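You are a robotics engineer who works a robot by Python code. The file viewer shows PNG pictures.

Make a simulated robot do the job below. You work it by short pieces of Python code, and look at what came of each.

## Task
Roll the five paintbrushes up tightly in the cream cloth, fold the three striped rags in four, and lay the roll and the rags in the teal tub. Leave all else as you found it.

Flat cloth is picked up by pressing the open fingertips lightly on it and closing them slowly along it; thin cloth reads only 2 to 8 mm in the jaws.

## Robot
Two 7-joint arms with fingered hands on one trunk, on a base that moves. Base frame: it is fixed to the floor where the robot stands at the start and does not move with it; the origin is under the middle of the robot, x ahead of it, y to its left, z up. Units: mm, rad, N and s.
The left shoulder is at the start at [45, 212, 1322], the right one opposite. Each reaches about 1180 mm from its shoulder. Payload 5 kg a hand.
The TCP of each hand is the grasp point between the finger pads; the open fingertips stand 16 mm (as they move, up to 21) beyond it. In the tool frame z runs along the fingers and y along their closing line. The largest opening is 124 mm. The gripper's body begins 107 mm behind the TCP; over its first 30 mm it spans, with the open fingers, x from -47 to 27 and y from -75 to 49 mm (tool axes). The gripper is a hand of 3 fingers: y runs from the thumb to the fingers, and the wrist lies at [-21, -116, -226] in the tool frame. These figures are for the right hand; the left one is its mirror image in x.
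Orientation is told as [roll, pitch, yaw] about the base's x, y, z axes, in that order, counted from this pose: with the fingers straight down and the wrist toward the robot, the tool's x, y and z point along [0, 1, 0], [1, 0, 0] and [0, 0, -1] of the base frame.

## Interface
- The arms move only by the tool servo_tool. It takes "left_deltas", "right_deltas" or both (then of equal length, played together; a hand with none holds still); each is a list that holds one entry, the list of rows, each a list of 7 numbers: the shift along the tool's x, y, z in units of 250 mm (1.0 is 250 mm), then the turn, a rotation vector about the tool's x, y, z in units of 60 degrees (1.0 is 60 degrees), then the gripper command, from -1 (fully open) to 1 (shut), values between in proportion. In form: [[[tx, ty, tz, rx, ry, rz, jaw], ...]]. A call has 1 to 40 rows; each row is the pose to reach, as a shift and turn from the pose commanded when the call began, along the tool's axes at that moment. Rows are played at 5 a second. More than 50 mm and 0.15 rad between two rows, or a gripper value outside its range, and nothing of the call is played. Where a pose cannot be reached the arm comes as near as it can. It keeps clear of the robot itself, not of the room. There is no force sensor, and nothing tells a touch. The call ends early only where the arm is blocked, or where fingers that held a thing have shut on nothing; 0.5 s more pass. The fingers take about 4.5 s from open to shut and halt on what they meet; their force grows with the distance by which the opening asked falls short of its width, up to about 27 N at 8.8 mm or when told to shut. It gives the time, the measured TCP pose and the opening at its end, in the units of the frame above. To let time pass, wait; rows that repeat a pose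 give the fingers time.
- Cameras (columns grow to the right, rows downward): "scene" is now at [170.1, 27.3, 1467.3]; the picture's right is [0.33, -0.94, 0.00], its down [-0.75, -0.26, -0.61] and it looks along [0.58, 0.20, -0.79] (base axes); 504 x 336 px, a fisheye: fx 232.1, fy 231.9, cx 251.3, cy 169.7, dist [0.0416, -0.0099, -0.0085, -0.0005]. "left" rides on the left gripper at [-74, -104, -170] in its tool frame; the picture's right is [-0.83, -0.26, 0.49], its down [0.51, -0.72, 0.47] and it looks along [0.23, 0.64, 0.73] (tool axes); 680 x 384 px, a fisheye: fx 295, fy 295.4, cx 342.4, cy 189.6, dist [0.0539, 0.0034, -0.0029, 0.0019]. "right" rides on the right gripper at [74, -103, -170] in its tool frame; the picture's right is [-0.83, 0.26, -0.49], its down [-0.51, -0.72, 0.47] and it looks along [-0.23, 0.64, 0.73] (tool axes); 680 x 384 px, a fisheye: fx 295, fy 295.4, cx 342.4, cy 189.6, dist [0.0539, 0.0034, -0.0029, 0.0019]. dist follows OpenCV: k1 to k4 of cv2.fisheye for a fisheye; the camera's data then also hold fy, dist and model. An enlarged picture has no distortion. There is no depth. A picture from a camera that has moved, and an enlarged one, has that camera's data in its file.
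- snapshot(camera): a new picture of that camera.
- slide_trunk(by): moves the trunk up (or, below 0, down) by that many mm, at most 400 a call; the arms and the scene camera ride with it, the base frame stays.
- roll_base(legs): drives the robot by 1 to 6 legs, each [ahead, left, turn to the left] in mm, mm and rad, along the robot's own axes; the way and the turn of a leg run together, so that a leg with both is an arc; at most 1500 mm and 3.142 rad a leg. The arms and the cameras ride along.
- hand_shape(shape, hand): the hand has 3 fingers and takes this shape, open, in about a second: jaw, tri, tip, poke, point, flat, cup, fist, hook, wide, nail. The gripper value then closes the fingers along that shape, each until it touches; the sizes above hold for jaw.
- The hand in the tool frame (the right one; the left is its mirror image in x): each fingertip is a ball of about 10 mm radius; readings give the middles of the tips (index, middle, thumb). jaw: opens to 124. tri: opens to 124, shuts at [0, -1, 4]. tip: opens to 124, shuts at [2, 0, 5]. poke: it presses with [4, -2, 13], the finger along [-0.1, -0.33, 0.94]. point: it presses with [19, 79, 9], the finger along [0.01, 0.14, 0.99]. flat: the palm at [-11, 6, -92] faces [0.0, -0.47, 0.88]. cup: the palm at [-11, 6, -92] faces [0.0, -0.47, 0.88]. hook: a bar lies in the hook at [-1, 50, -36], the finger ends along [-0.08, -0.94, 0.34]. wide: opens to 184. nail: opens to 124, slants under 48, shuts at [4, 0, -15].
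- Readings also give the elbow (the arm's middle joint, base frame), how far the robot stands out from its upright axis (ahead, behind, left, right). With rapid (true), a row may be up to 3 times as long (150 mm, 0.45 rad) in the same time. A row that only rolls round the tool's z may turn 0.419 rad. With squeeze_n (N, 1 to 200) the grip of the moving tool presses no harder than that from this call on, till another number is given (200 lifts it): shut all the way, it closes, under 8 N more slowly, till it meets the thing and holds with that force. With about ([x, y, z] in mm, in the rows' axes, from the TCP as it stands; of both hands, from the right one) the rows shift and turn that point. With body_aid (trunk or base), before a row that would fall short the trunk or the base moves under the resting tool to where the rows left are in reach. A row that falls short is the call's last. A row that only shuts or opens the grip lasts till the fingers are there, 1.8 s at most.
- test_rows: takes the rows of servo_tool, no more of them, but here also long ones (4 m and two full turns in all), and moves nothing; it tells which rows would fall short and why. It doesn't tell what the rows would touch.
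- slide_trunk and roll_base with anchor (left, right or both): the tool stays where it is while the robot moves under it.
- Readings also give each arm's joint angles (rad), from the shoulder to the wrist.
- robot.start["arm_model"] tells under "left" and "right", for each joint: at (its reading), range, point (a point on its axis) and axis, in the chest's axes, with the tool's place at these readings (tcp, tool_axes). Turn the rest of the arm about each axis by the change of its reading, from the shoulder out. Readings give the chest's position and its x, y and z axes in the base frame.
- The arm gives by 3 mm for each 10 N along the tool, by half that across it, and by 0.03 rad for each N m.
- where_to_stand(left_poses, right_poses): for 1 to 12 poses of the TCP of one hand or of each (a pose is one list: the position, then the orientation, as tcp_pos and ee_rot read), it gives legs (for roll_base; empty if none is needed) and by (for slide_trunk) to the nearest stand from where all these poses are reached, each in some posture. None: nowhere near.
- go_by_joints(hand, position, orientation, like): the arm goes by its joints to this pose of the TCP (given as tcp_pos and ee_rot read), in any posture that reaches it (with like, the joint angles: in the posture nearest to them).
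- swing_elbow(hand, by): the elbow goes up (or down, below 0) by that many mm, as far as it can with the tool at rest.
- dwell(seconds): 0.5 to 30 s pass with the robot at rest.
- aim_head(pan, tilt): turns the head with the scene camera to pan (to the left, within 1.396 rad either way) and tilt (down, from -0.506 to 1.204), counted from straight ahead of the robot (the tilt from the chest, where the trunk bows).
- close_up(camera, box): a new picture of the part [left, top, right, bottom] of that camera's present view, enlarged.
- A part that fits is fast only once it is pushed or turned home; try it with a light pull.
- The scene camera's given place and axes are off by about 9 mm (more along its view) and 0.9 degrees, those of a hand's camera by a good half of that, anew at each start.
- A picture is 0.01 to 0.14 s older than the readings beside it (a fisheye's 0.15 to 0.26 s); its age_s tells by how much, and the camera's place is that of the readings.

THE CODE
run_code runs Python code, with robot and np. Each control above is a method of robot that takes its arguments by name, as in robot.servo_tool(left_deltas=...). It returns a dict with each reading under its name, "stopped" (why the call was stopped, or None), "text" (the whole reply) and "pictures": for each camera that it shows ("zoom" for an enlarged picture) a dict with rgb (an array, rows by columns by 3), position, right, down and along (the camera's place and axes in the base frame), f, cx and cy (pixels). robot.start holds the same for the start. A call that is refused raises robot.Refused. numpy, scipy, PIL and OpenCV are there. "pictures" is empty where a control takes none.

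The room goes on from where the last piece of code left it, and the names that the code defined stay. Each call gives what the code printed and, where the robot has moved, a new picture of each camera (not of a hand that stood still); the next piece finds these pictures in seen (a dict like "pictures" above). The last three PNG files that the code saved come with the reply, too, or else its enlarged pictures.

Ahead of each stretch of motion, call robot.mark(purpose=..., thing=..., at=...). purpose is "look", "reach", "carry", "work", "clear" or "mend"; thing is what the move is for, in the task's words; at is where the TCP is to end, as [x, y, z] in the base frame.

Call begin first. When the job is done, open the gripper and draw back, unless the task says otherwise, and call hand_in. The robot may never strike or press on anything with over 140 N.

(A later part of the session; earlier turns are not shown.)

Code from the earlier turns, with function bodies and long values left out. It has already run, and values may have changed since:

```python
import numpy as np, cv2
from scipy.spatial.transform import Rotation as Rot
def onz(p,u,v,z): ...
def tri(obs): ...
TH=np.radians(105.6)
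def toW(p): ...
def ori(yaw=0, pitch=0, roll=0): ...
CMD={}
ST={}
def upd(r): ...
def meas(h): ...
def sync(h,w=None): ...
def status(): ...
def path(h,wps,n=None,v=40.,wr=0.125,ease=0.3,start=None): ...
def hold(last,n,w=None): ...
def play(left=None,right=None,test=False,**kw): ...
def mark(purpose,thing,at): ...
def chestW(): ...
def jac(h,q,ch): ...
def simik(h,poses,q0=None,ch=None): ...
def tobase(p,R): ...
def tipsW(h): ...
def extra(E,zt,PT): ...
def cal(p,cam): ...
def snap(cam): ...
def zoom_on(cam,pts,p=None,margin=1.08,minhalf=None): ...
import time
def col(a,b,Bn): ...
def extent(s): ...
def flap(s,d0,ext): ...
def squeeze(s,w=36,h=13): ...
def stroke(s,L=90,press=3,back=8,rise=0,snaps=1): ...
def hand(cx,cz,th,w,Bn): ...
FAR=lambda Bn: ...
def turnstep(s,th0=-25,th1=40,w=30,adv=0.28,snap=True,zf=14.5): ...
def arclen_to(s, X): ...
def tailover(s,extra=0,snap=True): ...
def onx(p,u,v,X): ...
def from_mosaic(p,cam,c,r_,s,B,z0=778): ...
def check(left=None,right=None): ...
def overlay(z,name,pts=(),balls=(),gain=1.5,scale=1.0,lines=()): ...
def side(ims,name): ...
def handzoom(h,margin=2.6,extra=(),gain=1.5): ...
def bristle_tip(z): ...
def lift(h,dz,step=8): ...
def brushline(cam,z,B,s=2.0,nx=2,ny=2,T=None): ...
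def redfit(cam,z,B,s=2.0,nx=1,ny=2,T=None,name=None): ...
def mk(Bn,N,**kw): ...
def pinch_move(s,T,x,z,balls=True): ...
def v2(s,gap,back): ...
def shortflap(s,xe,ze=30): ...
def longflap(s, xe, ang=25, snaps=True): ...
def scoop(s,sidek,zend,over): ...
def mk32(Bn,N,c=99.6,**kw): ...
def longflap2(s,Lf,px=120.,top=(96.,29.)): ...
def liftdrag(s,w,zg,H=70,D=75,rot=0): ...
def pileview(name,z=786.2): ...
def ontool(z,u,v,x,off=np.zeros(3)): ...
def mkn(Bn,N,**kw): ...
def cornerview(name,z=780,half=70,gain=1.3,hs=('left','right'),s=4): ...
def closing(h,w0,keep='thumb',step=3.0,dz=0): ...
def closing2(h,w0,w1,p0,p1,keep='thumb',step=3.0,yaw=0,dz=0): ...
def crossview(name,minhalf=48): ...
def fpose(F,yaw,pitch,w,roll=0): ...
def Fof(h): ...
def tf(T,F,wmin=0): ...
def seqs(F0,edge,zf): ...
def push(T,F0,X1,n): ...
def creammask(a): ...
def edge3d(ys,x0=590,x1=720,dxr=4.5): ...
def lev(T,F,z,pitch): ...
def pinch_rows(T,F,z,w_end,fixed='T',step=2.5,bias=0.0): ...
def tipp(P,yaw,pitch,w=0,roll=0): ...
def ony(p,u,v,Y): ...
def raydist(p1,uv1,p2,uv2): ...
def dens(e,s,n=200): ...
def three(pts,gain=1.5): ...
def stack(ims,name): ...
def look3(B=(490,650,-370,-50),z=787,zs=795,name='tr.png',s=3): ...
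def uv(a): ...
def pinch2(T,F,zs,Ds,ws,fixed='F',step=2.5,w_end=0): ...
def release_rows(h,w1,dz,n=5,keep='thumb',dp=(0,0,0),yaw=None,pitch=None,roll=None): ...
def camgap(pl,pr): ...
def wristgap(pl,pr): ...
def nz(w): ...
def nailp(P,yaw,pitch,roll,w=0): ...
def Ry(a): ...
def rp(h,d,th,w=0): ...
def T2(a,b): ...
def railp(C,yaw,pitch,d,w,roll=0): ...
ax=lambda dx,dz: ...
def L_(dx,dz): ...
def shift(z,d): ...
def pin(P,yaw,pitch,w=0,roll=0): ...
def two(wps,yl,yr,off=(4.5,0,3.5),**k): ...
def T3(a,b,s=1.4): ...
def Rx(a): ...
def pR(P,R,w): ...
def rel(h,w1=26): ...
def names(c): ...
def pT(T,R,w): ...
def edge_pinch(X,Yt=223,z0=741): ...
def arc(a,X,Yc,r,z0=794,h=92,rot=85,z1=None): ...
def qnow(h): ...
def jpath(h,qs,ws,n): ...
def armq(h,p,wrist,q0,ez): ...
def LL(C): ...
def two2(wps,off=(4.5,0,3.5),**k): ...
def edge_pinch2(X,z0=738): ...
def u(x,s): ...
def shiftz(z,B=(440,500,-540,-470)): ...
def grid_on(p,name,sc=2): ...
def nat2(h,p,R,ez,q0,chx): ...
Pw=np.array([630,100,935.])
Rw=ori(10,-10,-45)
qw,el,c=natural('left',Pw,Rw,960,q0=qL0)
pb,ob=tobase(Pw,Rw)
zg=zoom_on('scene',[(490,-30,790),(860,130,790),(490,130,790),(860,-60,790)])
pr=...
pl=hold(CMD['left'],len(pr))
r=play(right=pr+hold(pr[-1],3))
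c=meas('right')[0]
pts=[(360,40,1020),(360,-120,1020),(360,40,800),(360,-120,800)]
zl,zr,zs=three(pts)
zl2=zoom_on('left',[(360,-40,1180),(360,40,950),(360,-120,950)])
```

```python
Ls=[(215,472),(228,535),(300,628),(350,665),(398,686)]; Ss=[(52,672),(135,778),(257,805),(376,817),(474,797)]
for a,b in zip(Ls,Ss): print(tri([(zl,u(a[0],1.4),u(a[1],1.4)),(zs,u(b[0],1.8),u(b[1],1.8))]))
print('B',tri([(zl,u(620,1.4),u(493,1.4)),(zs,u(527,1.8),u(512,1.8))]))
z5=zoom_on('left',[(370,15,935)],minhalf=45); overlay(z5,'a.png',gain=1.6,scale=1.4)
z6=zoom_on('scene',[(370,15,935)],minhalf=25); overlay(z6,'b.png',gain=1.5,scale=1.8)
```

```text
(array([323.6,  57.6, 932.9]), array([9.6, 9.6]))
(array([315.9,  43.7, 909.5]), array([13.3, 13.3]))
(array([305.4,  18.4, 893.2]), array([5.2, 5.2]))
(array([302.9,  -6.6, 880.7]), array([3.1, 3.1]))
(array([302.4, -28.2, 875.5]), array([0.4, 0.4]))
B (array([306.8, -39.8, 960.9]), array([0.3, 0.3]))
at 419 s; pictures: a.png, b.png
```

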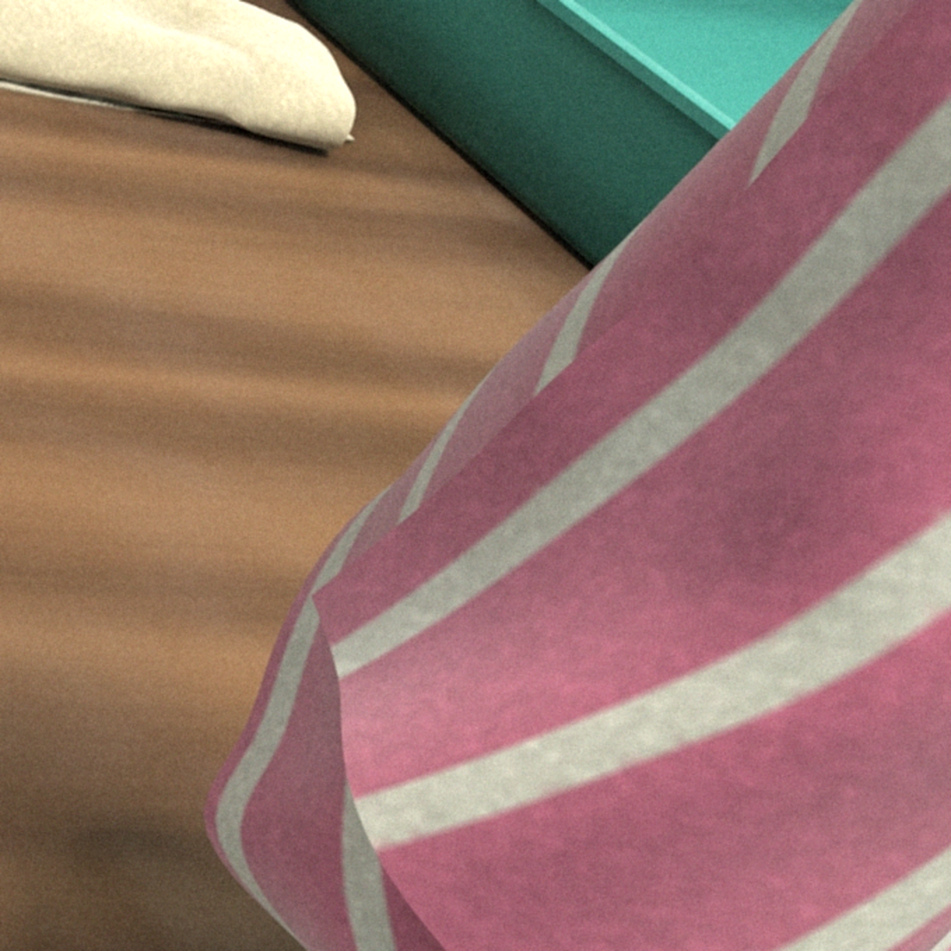

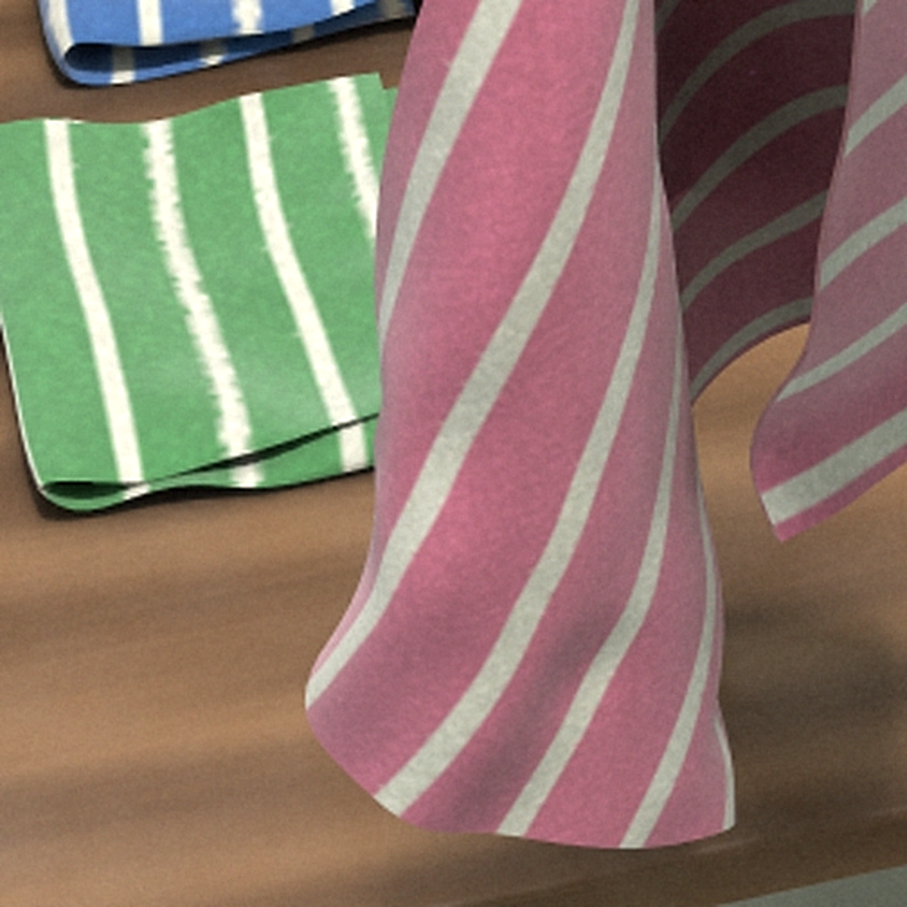

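```python
Ls=[(228,535),(300,628),(350,665),(398,686)]; Ss=[(52,672),(135,778),(257,805),(376,817)]
E=[]
for a,b in zip(Ls,Ss):
    t=tri([(zl,u(a[0],1.4),u(a[1],1.4)),(zs,u(b[0],1.8),u(b[1],1.8))]); print(t); E.append(t[0])
def rayW(p,uu,vv):
    P=onz(p,uu,vv,800.); d=P-p['position']; return p['position'],d/np.linalg.norm(d)
def at_dist(p,uu,vv,Q,L):
    o,d=rayW(p,uu,vv); b=(Q-o)@d; h2=L*L-(np.linalg.norm(Q-o)**2-b*b); 
    return [(o+d*(b+s*np.sqrt(max(h2,0)))).round(1) for s in (-1,1)],round(np.sqrt(L*L-h2),1)
print('stripe1 end',at_dist(z5,u(335,1.4),u(660,1.4),E[0],31))
print('D',at_dist(z5,u(312,1.4),u(596,1.4),E[0],43))
A=meas('right')[0]+meas('right')[1]@[0,0,7]; print(A,[round(np.linalg.norm(e-A)) for e in E])
for nm,px in (('mid fold low',(207,820)),('mid fold sil',(350,520)),('edge up',(535,393)),('edge up2',(748,185))):
    o,d=rayW(z5,u(px[0],1.4),u(px[1],1.4)); print(nm,[(o+d*t).round() for t in (320,350,380,410)])
```

```text
(array([317.6,  56.6, 926.8]), array([1., 1.]))
(array([295.4,  43.7, 916.7]), array([1., 1.]))
(array([292.6,  19.8, 903.3]), array([0.7, 0.7]))
(array([291.8,  -4.6, 892.6]), array([0.9, 0.9]))
stripe1 end ([array([318. ,  75.6, 951.3]), array([344.1,  40.7, 924.1])], np.float64(17.4))
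D ([array([317.6,  83.8, 960.1]), array([355.1,  35.8, 923.5])], np.float64(24.2))
[ 362.9  -39.4 1174.9] [270, 280, 287, 293]
mid fold low [array([343.,  43., 896.]), array([358.,  24., 878.]), array([372.,   4., 861.]), array([387., -15., 843.])]
mid fold sil [array([362.,  30., 930.]), array([378.,   9., 915.]), array([394., -11., 901.]), array([410., -32., 886.])]
edge up [array([362.,  16., 951.]), array([378.,  -5., 939.]), array([395., -27., 926.]), array([411., -49., 913.])]
edge up2 [array([366.,   4., 980.]), array([382., -19., 971.]), array([399., -42., 961.]), array([415., -65., 951.])]
at 419 s; pictures: none, as the robot has not moved
```

```python
def Rz(a): return Rot.from_euler('z',a,degrees=True).as_matrix()
Rh0=CMD['right'][1]
for rollL,pitchL,yawL in ((-65,0,-10),(-75,10,-10),(-60,0,0)):
    RLp=ori(yawL,pitchL,rollL); Dg=np.array([325,58,940.])
    pr=path('right',[pR((406,45,1175),Rz(70)@Rh0,0)],n=14)
    pl=path('left',[pR(Dg-RLp@[0,0,90],RLp,44)],n=14)
    pl2=path('left',[pR(Dg,RLp,44)],n=8,start=pl[-1]); pr2=hold(pr[-1],8)
    pl3=path('left',[pin((360,170,990),-5,-10,0,-40),pin((390,225,1090),0,-20,0,-8)],n=16,start=pl2[-1]); pr3=path('right',[pin((400,-25,1090),0,-20,0,15)],n=16,start=pr[-1])
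    L_=pl+pl2+pl3; R_=pr+pr2+pr3
    print(rollL,pitchL,yawL); check(L_,R_); print(round(camgap(L_,R_)),round(wristgap(L_,R_)))
    o=simik('left',L_); print([o[i][0][4:].round(2).tolist() for i in (6,13,17,21,26,30,37)])
```

```text
-65 0 -10
left rows 38 err 0.2 0.0 elbow min [-161.  607.  971.] max [  15.  666. 1088.] end [  15.  639. 1088.] margin [1.61, 1.11, 1.8, 0.28, 1.38, 0.6, 1.76]
right rows 38 err 0.2 0.001 elbow min [ -43. -377.  983.] max [  58. -321. 1065.] end [ -41. -350.  991.] margin [1.79, 0.87, 2.11, 0.2, 1.18, 0.59, 2.25]
176 384
[[0.88, -0.6, 1.1], [1.49, -0.53, 0.7], [1.35, -0.51, 0.79], [1.22, -0.51, 0.86], [0.94, -0.66, 1.0], [0.68, -0.92, 1.09], [0.4, -1.41, 1.07]]
-75 10 -10
left rows 38 err 0.3 0.001 elbow min [-161.  601.  971.] max [  16.  667. 1093.] end [  16.  642. 1093.] margin [1.61, 1.09, 1.8, 0.28, 1.17, 0.6, 1.75]
right rows 38 err 0.2 0.001 elbow min [ -43. -377.  983.] max [  58. -321. 1065.] end [ -41. -350.  991.] margin [1.79, 0.87, 2.11, 0.2, 1.18, 0.59, 2.25]
176 384
[[1.0, -0.58, 1.1], [1.69, -0.6, 0.67], [1.57, -0.55, 0.76], [1.44, -0.52, 0.86], [1.08, -0.61, 1.01], [0.74, -0.81, 1.08], [0.4, -1.41, 1.08]]
-60 0 0
left rows 38 err 0.2 0.0 elbow min [-162.  572.  945.] max [  13.  658. 1078.] end [  13.  633. 1078.] margin [1.61, 1.01, 1.85, 0.28, 1.93, 0.59, 1.75]
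right rows 38 err 0.2 0.001 elbow min [ -43. -377.  983.] max [  58. -321. 1065.] end [ -41. -350.  991.] margin [1.79, 0.87, 2.11, 0.2, 1.18, 0.59, 2.25]
176 384
[[0.67, -0.72, 1.22], [0.93, -0.66, 1.16], [0.83, -0.68, 1.18], [0.74, -0.69, 1.19], [0.81, -0.76, 1.06], [0.66, -0.98, 1.06], [0.39, -1.42, 1.04]]
at 419 s; pictures: none, as the robot has not moved
```

```python
RLp=ori(-12,8,-72); Dg=np.array([325,58,942.])
pr=path('right',[pR((406,45,1175),Rz(72)@Rh0,0)],n=18,ease=0.6)
pl=path('left',[pR(Dg-RLp@[0,0,95],RLp,44)],n=18); check(pl,pr)
mark('reach','pink striped rag',pl[-1][0])
r=play(left=pl,right=pr); status()
pts=[(330,100,1000),(400,20,1000),(330,100,880),(330,0,880),(400,20,850)]
zl,zr,zs=three(pts)
```

```text
left rows 18 err 0.2 0.001 elbow min [-161.  633.  970.] max [ -75.  664. 1028.] end [ -75.  641. 1014.] margin [1.61, 1.15, 1.92, 0.37, 1.17, 1.24, 1.75]
right rows 18 err 0.2 0.001 elbow min [ -43. -373.  982.] max [  63. -316. 1067.] end [  63. -316. 1067.] margin [1.78, 0.86, 2.14, 0.19, 1.15, 0.58, 2.34]
left W [349.7 151.8 974. ] ypr [-12.    8.  -71.9] w 45.3 | cmd-meas [-0.3  0.2 -0.8] [-0.1 -0.   0. ] elbow [ -75.  640. 1013.] q [0.73, 0.79, -0.62, 1.82, 1.68, -0.65, 0.63]
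right W [ 405.6   41.  1181.8] ypr [ 72.1 -29.8  11.9] w 0.0 | cmd-meas [ 0.8  0.3 -0.9] [ 0.2  0.  -0.1] elbow [  63. -315. 1066.] q [1.19, 0.46, -0.42, 1.61, 1.7, -1.39, -0.55]
t 422.7 stopped None trunk [-509.0, 55.0]
at 423 s; pictures: scene, right, left, a.png, b.png, c.png
```

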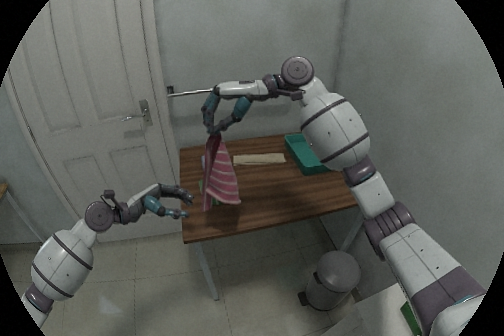

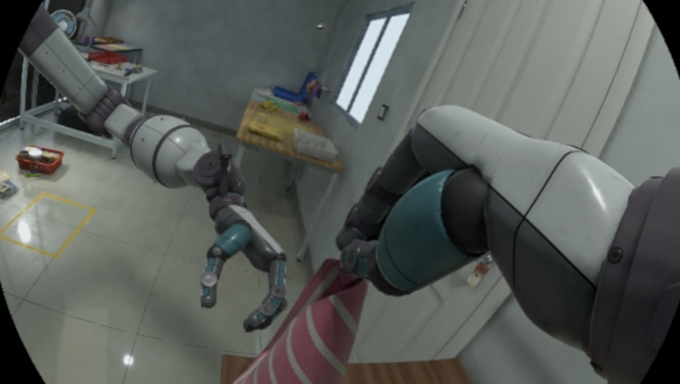

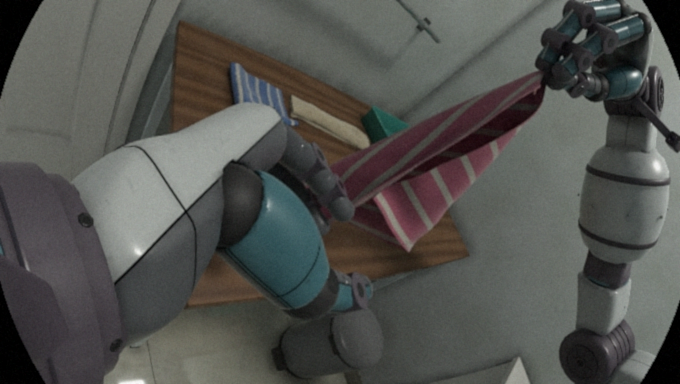

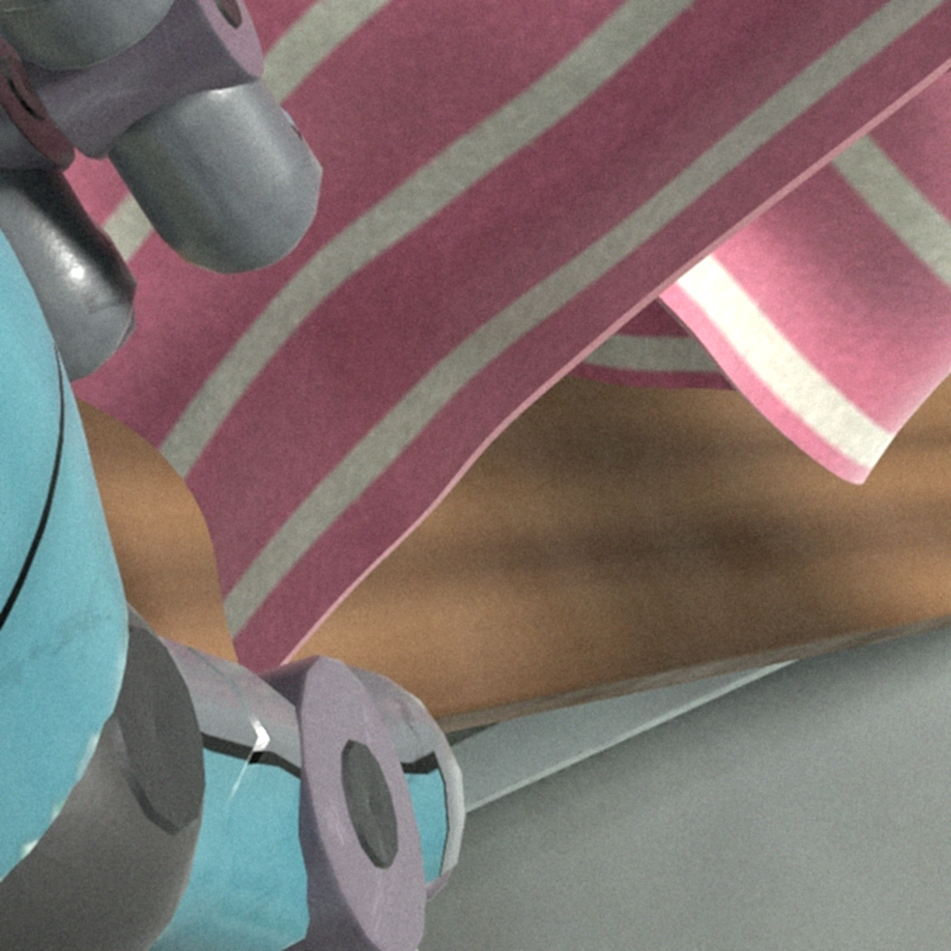

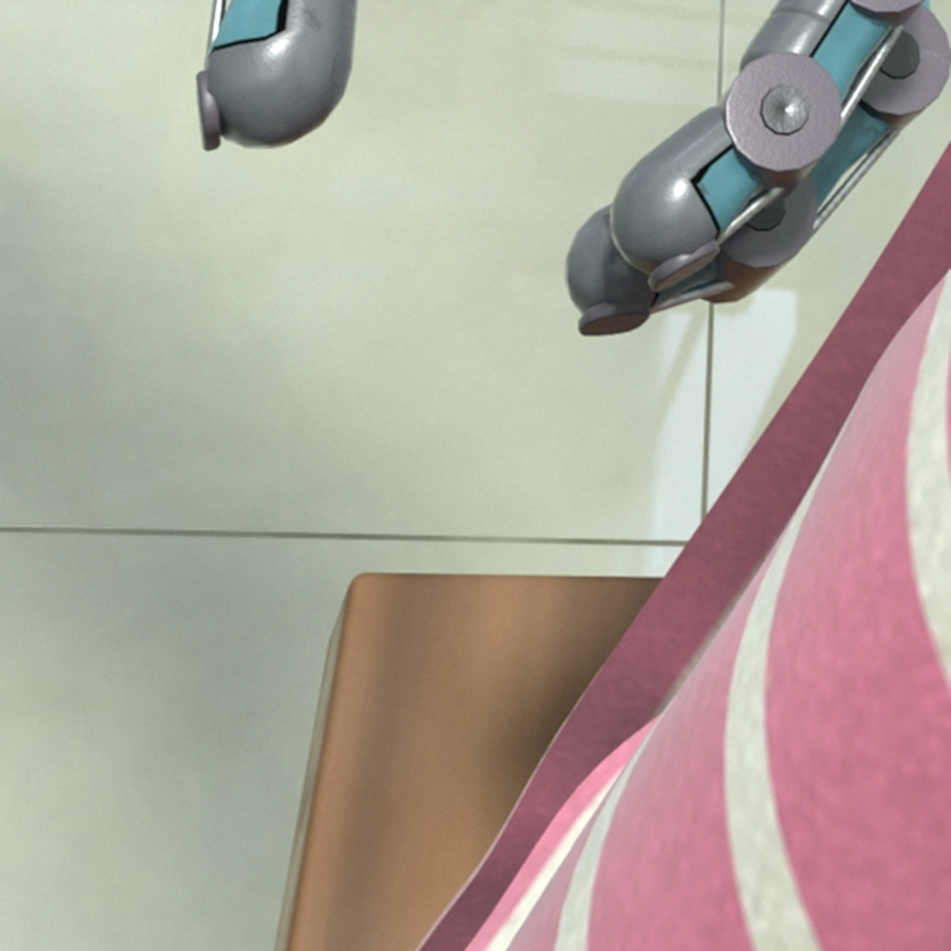

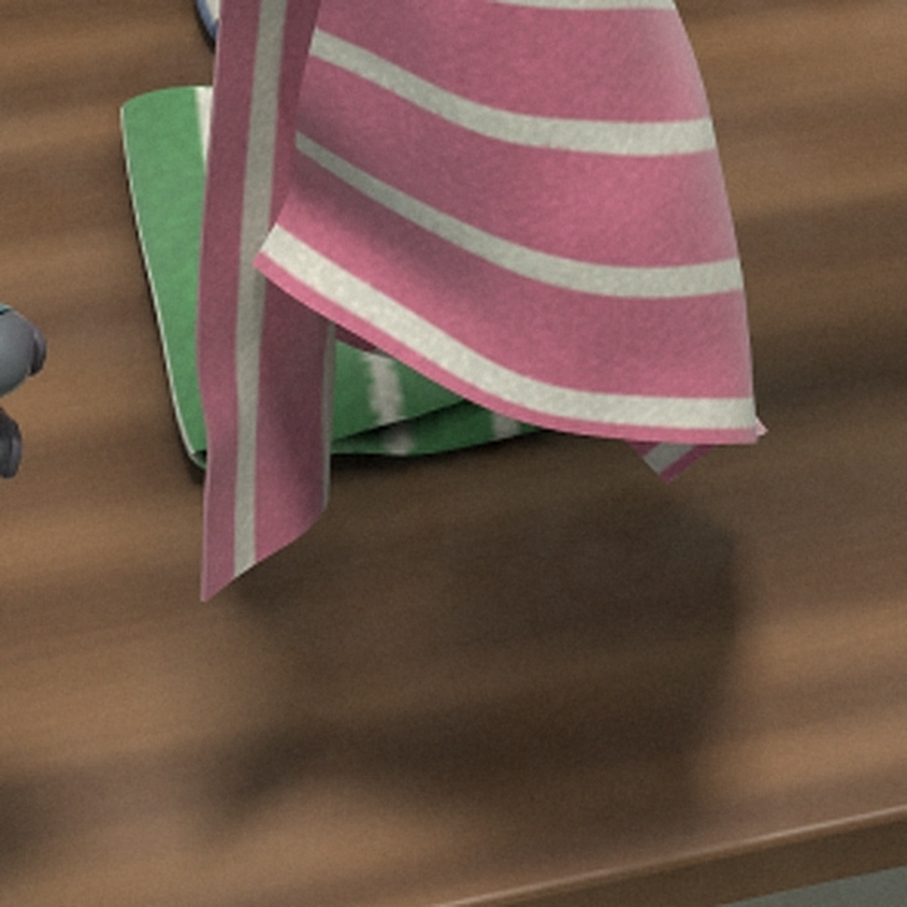

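```python
time.sleep(2.0)
pts=[(330,100,1020),(400,20,1020),(330,100,860),(330,0,880),(400,20,830)]
zl,zr,zs=three(pts)
zl2=zoom_on('left',[(406,45,1175),(350,60,880),(430,-20,850),(420,120,880)]); overlay(zl2,'b.png',gain=1.5,scale=1.4)
```

```text
at 428 s; pictures: a.png, c.png, b.png
```

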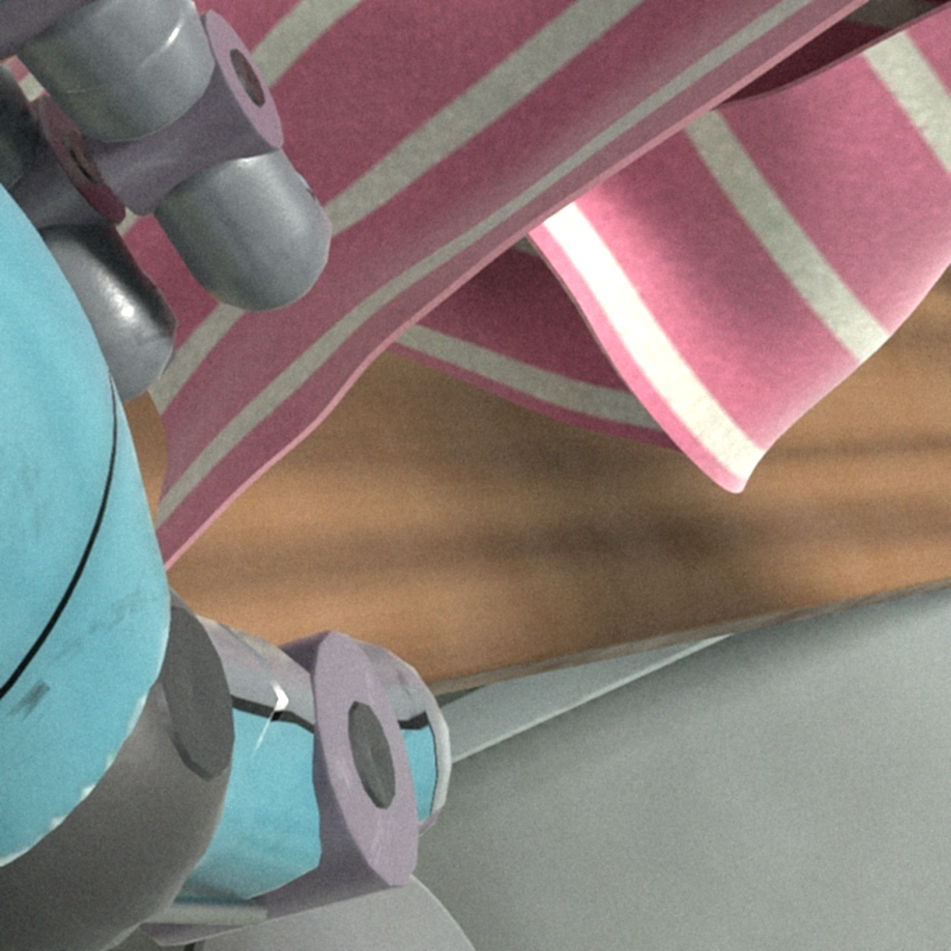

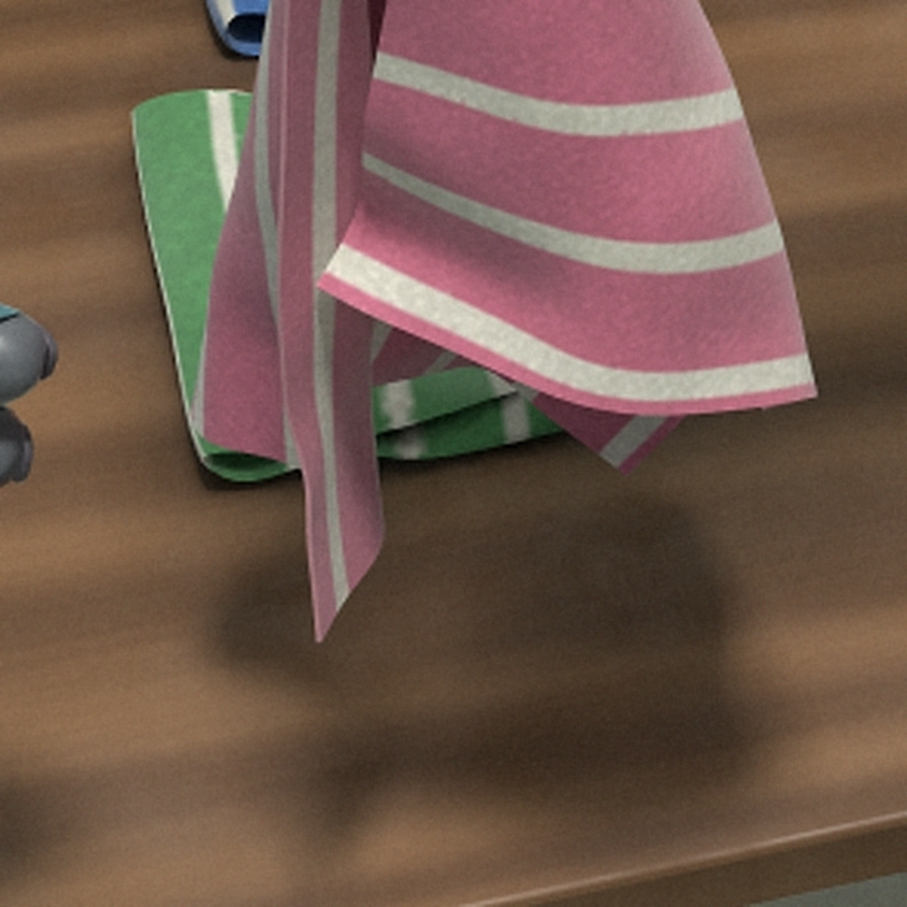

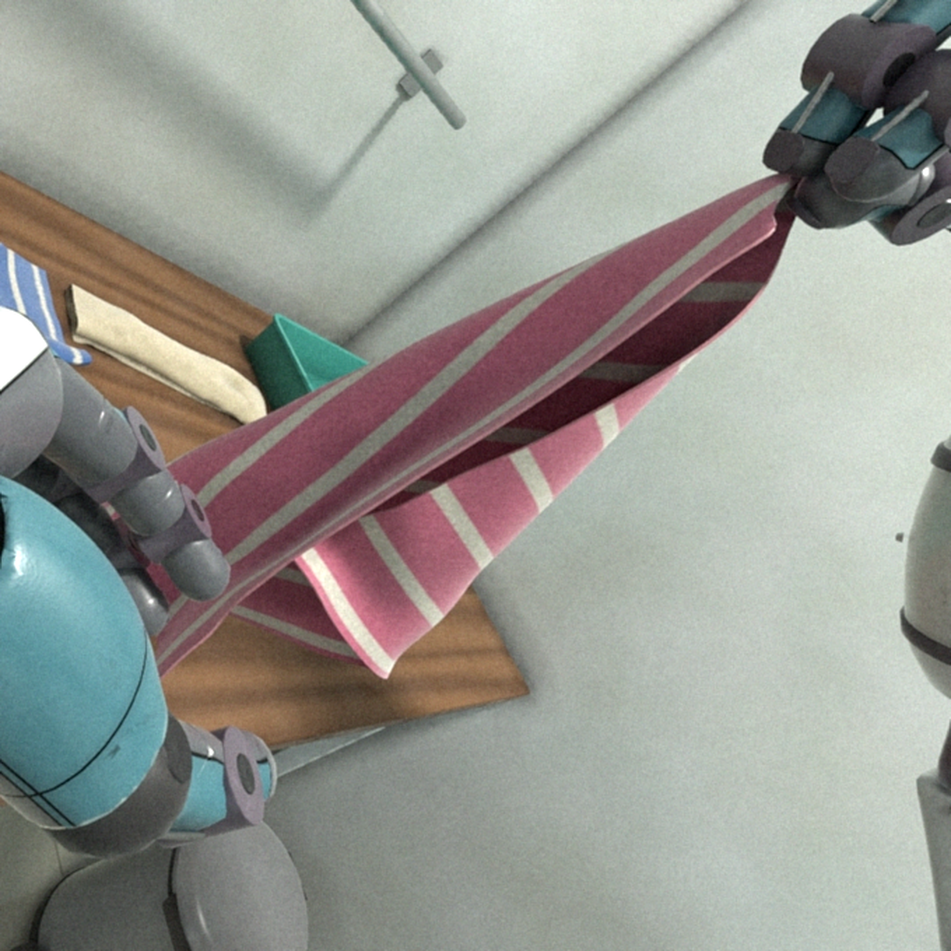

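```python
print('D',tri([(zl,u(152,1.4),u(582,1.4)),(zs,u(319,1.8),u(642,1.8))]))
print('s1',tri([(zl,u(158,1.4),u(517,1.4)),(zs,u(340,1.8),u(603,1.8))]))
print('s2',tri([(zl,u(160,1.4),u(410,1.4)),(zs,u(385,1.8),u(535,1.8))]))
print('B',tri([(zl,u(505,1.4),u(215,1.4)),(zs,u(318,1.8),u(283,1.8))]))
ims=[]
for k in range(3):
    zz=zoom_on('scene',pts); ims.append(overlay(zz,None,gain=1.3,scale=1.0)); time.sleep(0.3)
side(ims,'a.png'); print(ST['time'])
```

```text
D (array([365. ,  85.6, 887.9]), array([1.6, 1.6]))
s1 (array([375.8,  79.8, 887.5]), array([2.3, 2.3]))
s2 (array([397.1,  67.6, 883.9]), array([3.1, 3.1]))
B (array([389.2,  74.6, 972.8]), array([1.5, 1.5]))
422.7
at 428 s; pictures: a.png
```

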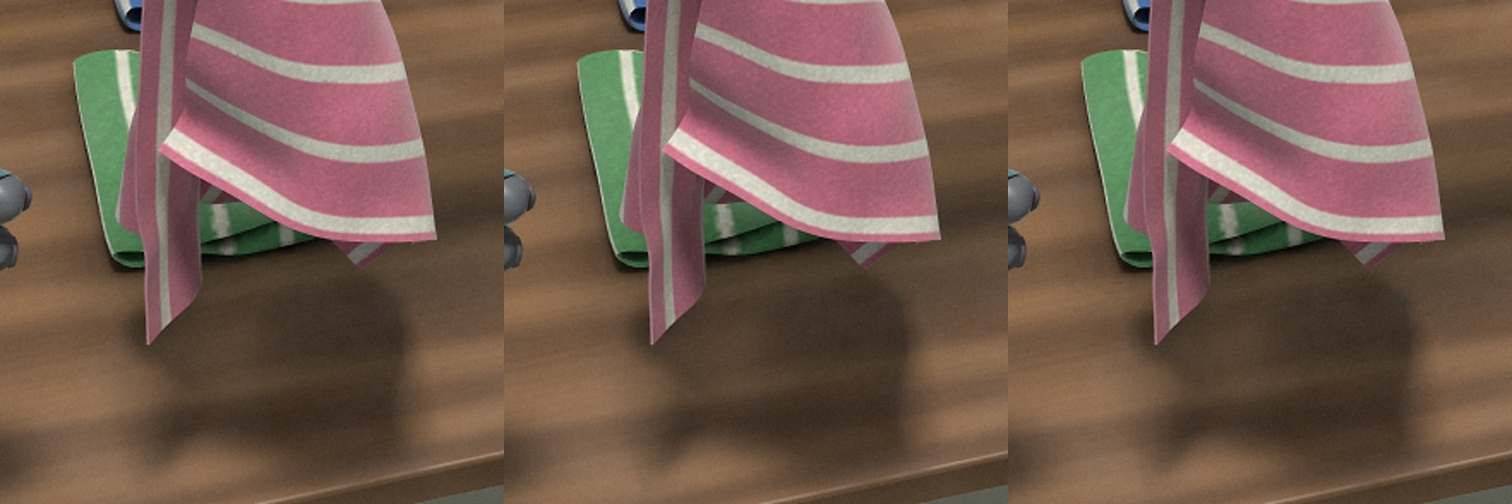

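```python
RLp=ori(35,0,-68); Dg=np.array([382,75,909.])
pl=path('left',[pR(Dg-RLp@[0,0,70]+[-6,0,4],ori(28,2,-69),40),pR(Dg-RLp@[0,0,30]+[-5,-2,0],RLp,38),pR(Dg,RLp,36)],n=15); check(pl,None)
pr2=hold(CMD['right'],len(pl))
pl3=path('left',[pin((380,170,975),20,-8,0,-45),pin((390,235,1060),0,-20,0,-8)],n=16,start=pl[-1]); pr3=path('right',[pin((400,-25,1060),0,-20,0,15)],n=16)
check(pl+pl3,pr2+pr3); print(round(camgap(pl+pl3,pr2+pr3)))
o=simik('left',pl+pl3); print([o[i][0][4:].round(2).tolist() for i in (4,8,14,18,22,26,30)])
mark('reach','pink striped rag',pl[-1][0])
r=play(left=pl); status()
zl,zr,zs=three([Dg+[30,30,40],Dg-[30,30,40],Dg+[-30,30,0],Dg+[30,-30,0]])
```

```text
left rows 15 err 0.1 0.0 elbow min [-241.  372.  847.] max [ -79.  658. 1020.] end [-225.  372.  847.] margin [1.43, 0.53, 1.92, 0.38, 1.21, 1.28, 1.42]
left rows 31 err 0.2 0.0 elbow min [-241.  372.  847.] max [ -16.  658. 1028.] end [ -16.  614. 1028.] margin [1.43, 0.53, 1.92, 0.29, 1.21, 0.61, 1.42]
right rows 31 err 0.1 0.0 elbow min [ -61. -371.  969.] max [  63. -314. 1065.] end [ -61. -338.  969.] margin [1.78, 0.86, 2.14, 0.37, 1.16, 0.62, 2.29]
186
[[0.98, -0.48, 1.28], [0.36, -0.67, 1.54], [-0.13, -0.7, 1.58], [0.07, -0.89, 1.46], [0.28, -1.11, 1.28], [0.33, -1.29, 1.08], [0.33, -1.4, 0.94]]
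left W [378.2  80.4 911.5] ypr [ 34.9   0.  -68. ] w 37.9 | cmd-meas [ 0.1 -0.1  0.1] [0.  0.  0.1] elbow [-206.  412.  854.] q [0.35, 0.22, -0.43, 2.0, -0.19, -0.72, 1.74]
right W [ 405.8   40.4 1181.3] ypr [ 72.  -29.8  11.9] w 0.0 | cmd-meas [ 0.5  0.9 -0.4] [0.2 0.  0. ] elbow [  63. -315. 1066.] q [1.19, 0.46, -0.42, 1.61, 1.7, -1.39, -0.55]
t 431.6 stopped None trunk [-509.0, 55.0]
at 432 s; pictures: scene, left, a.png, b.png, c.png
```

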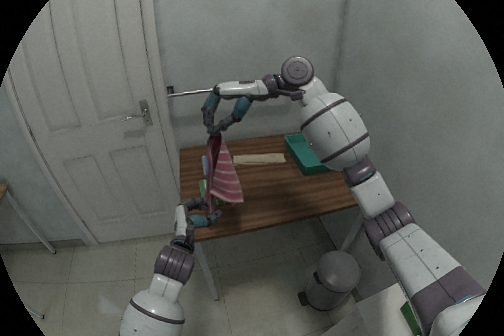

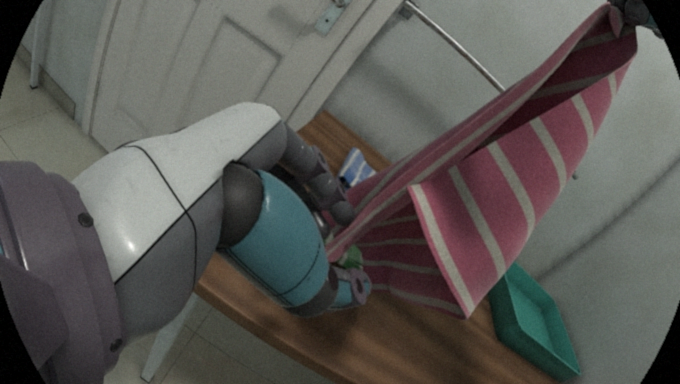

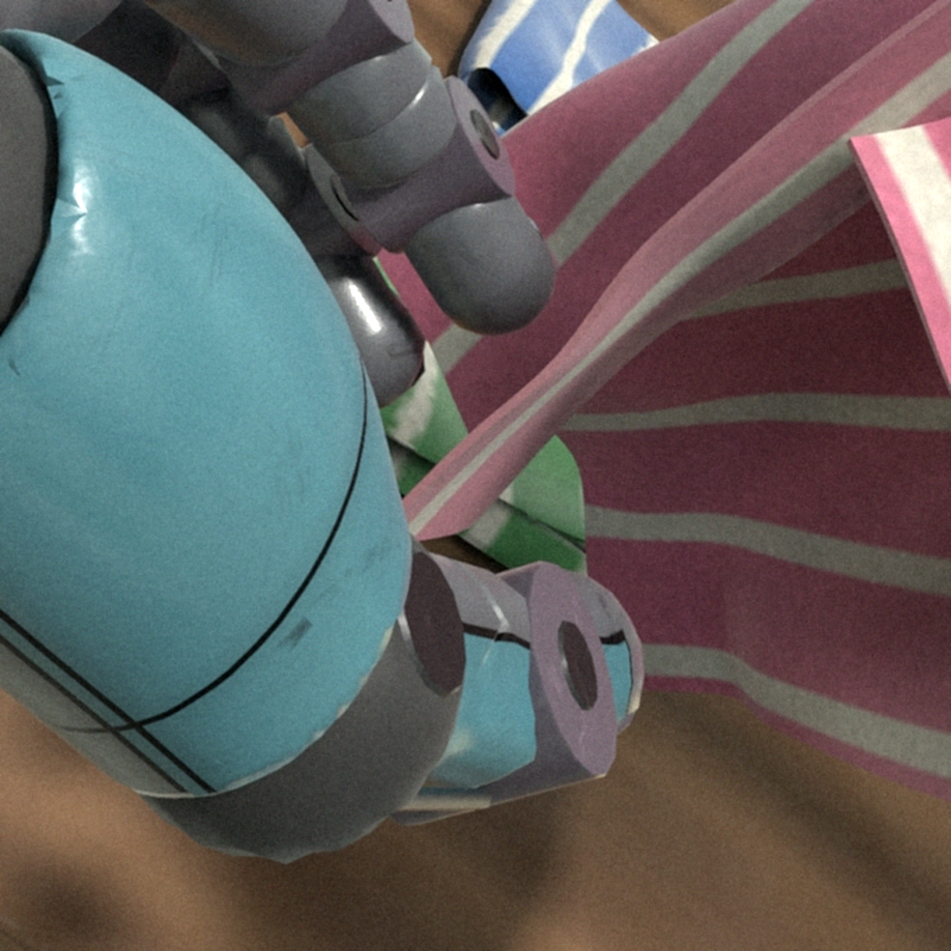

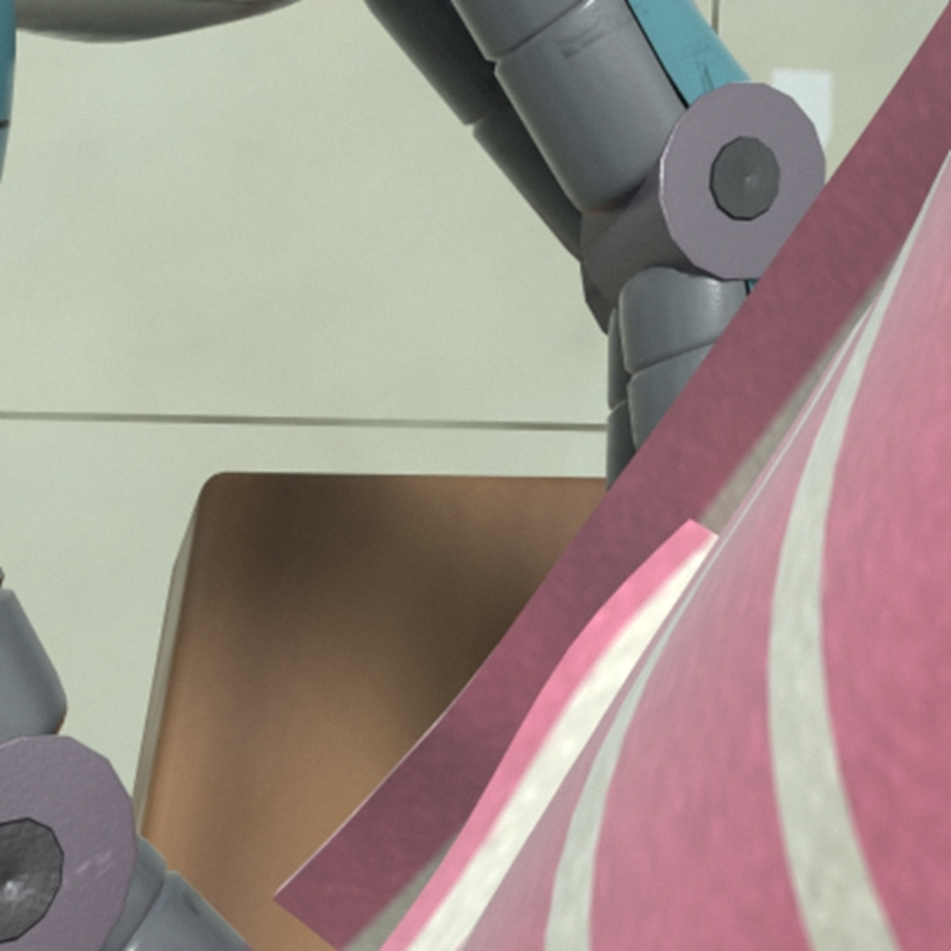

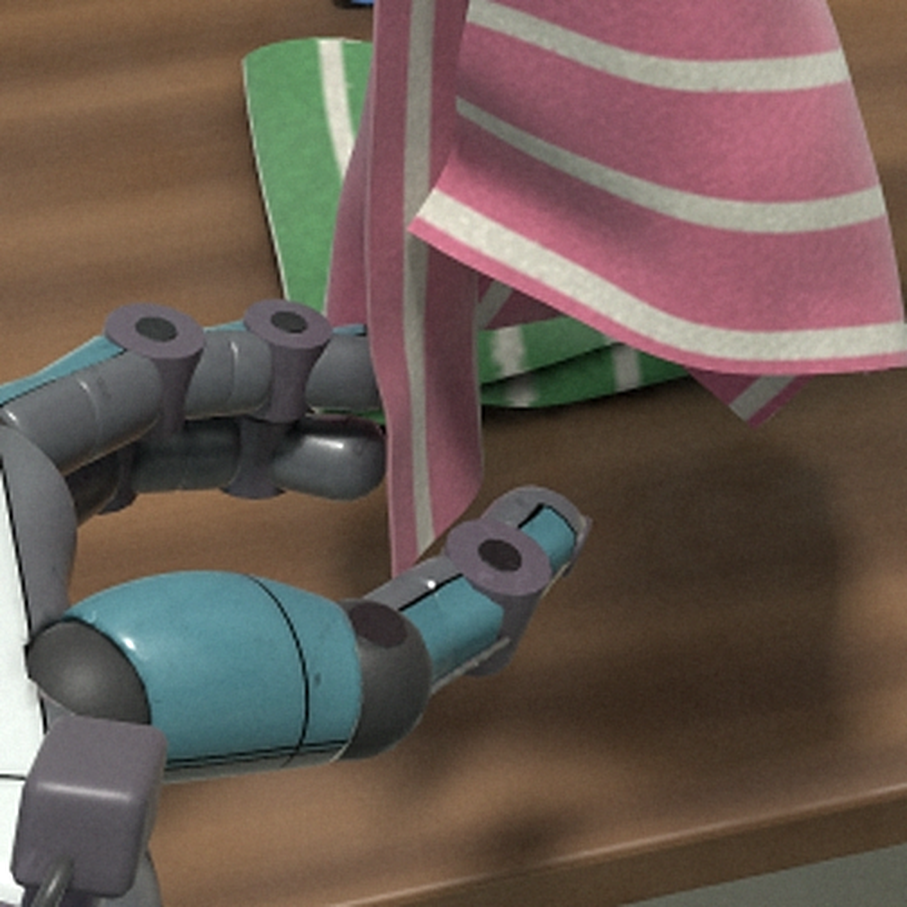

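```python
p,R=meas('left')
for nm,obs in (('D',[(zr,u(275,1.4),u(897,1.4)),(zs,u(392,1.8),u(590,1.8))]),('s1',[(zl,u(415,1.4),u(530,1.4)),(zs,u(425,1.8),u(555,1.8))]),('bend',[(zl,u(468,1.4),u(532,1.4)),(zs,u(470,1.8),u(512,1.8))]),('B',[(zl,u(850,1.4),u(140,1.4)),(zs,u(408,1.8),u(230,1.8)),(zr,u(692,1.4),u(519,1.4))])):
    t=tri(obs); print(nm,t,'tool',(R.T@(t[0]-p)).round(1))
print(ST['left_fingertips'])
```

```text
D (array([367.6,  94.4, 884.8]), array([0.2, 0.2])) tool [31.3 -0.7 -6.3]
s1 (array([348.9,  86.2, 918.1]), array([1.1, 1.1])) tool [  1.9 -20.8 -22.4]
bend (array([367.4,  75.5, 906.9]), array([0.7, 0.7])) tool [  5.1 -11.7  -0.2]
B (array([386.1,  77.1, 976.6]), array([3.4, 2.2, 2.6])) tool [-63.1   4.6 -17.7]
[[-8.3, 28.3, 4.5], [16.1, 28.3, 5.2], [0.3, -30.3, 2.6]]
at 432 s; pictures: none, as the robot has not moved
```

```python
p,R,w=CMD['left']
pl=[[p+R@np.array([8,0,4.])*min(1,k/4),R,max(0,36*(1-k/7))] for k in range(1,8)]; pl+=hold(pl[-1],3)
mark('reach','pink striped rag',pl[-1][0])
r=play(left=pl); status()
zl,zr,zs=three([Dg+[30,30,40],Dg-[30,30,40],Dg+[-30,30,0],Dg+[30,-30,0]])
```

```text
left W [377.8  79.9 903.1] ypr [ 34.9   0.  -68. ] w 3.4 | cmd-meas [ 0.9 -0.2 -0.4] [0.  0.  0.1] elbow [-210.  409.  853.] q [0.35, 0.22, -0.42, 1.98, -0.19, -0.7, 1.74]
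right W [ 405.9   40.6 1181.5] ypr [ 72.  -29.8  11.9] w 0.0 | cmd-meas [ 0.4  0.7 -0.6] [0.2 0.  0. ] elbow [  63. -315. 1066.] q [1.19, 0.46, -0.42, 1.61, 1.7, -1.39, -0.55]
t 435.5 stopped None trunk [-509.0, 55.0]
at 436 s; pictures: scene, left, a.png, b.png, c.png
```

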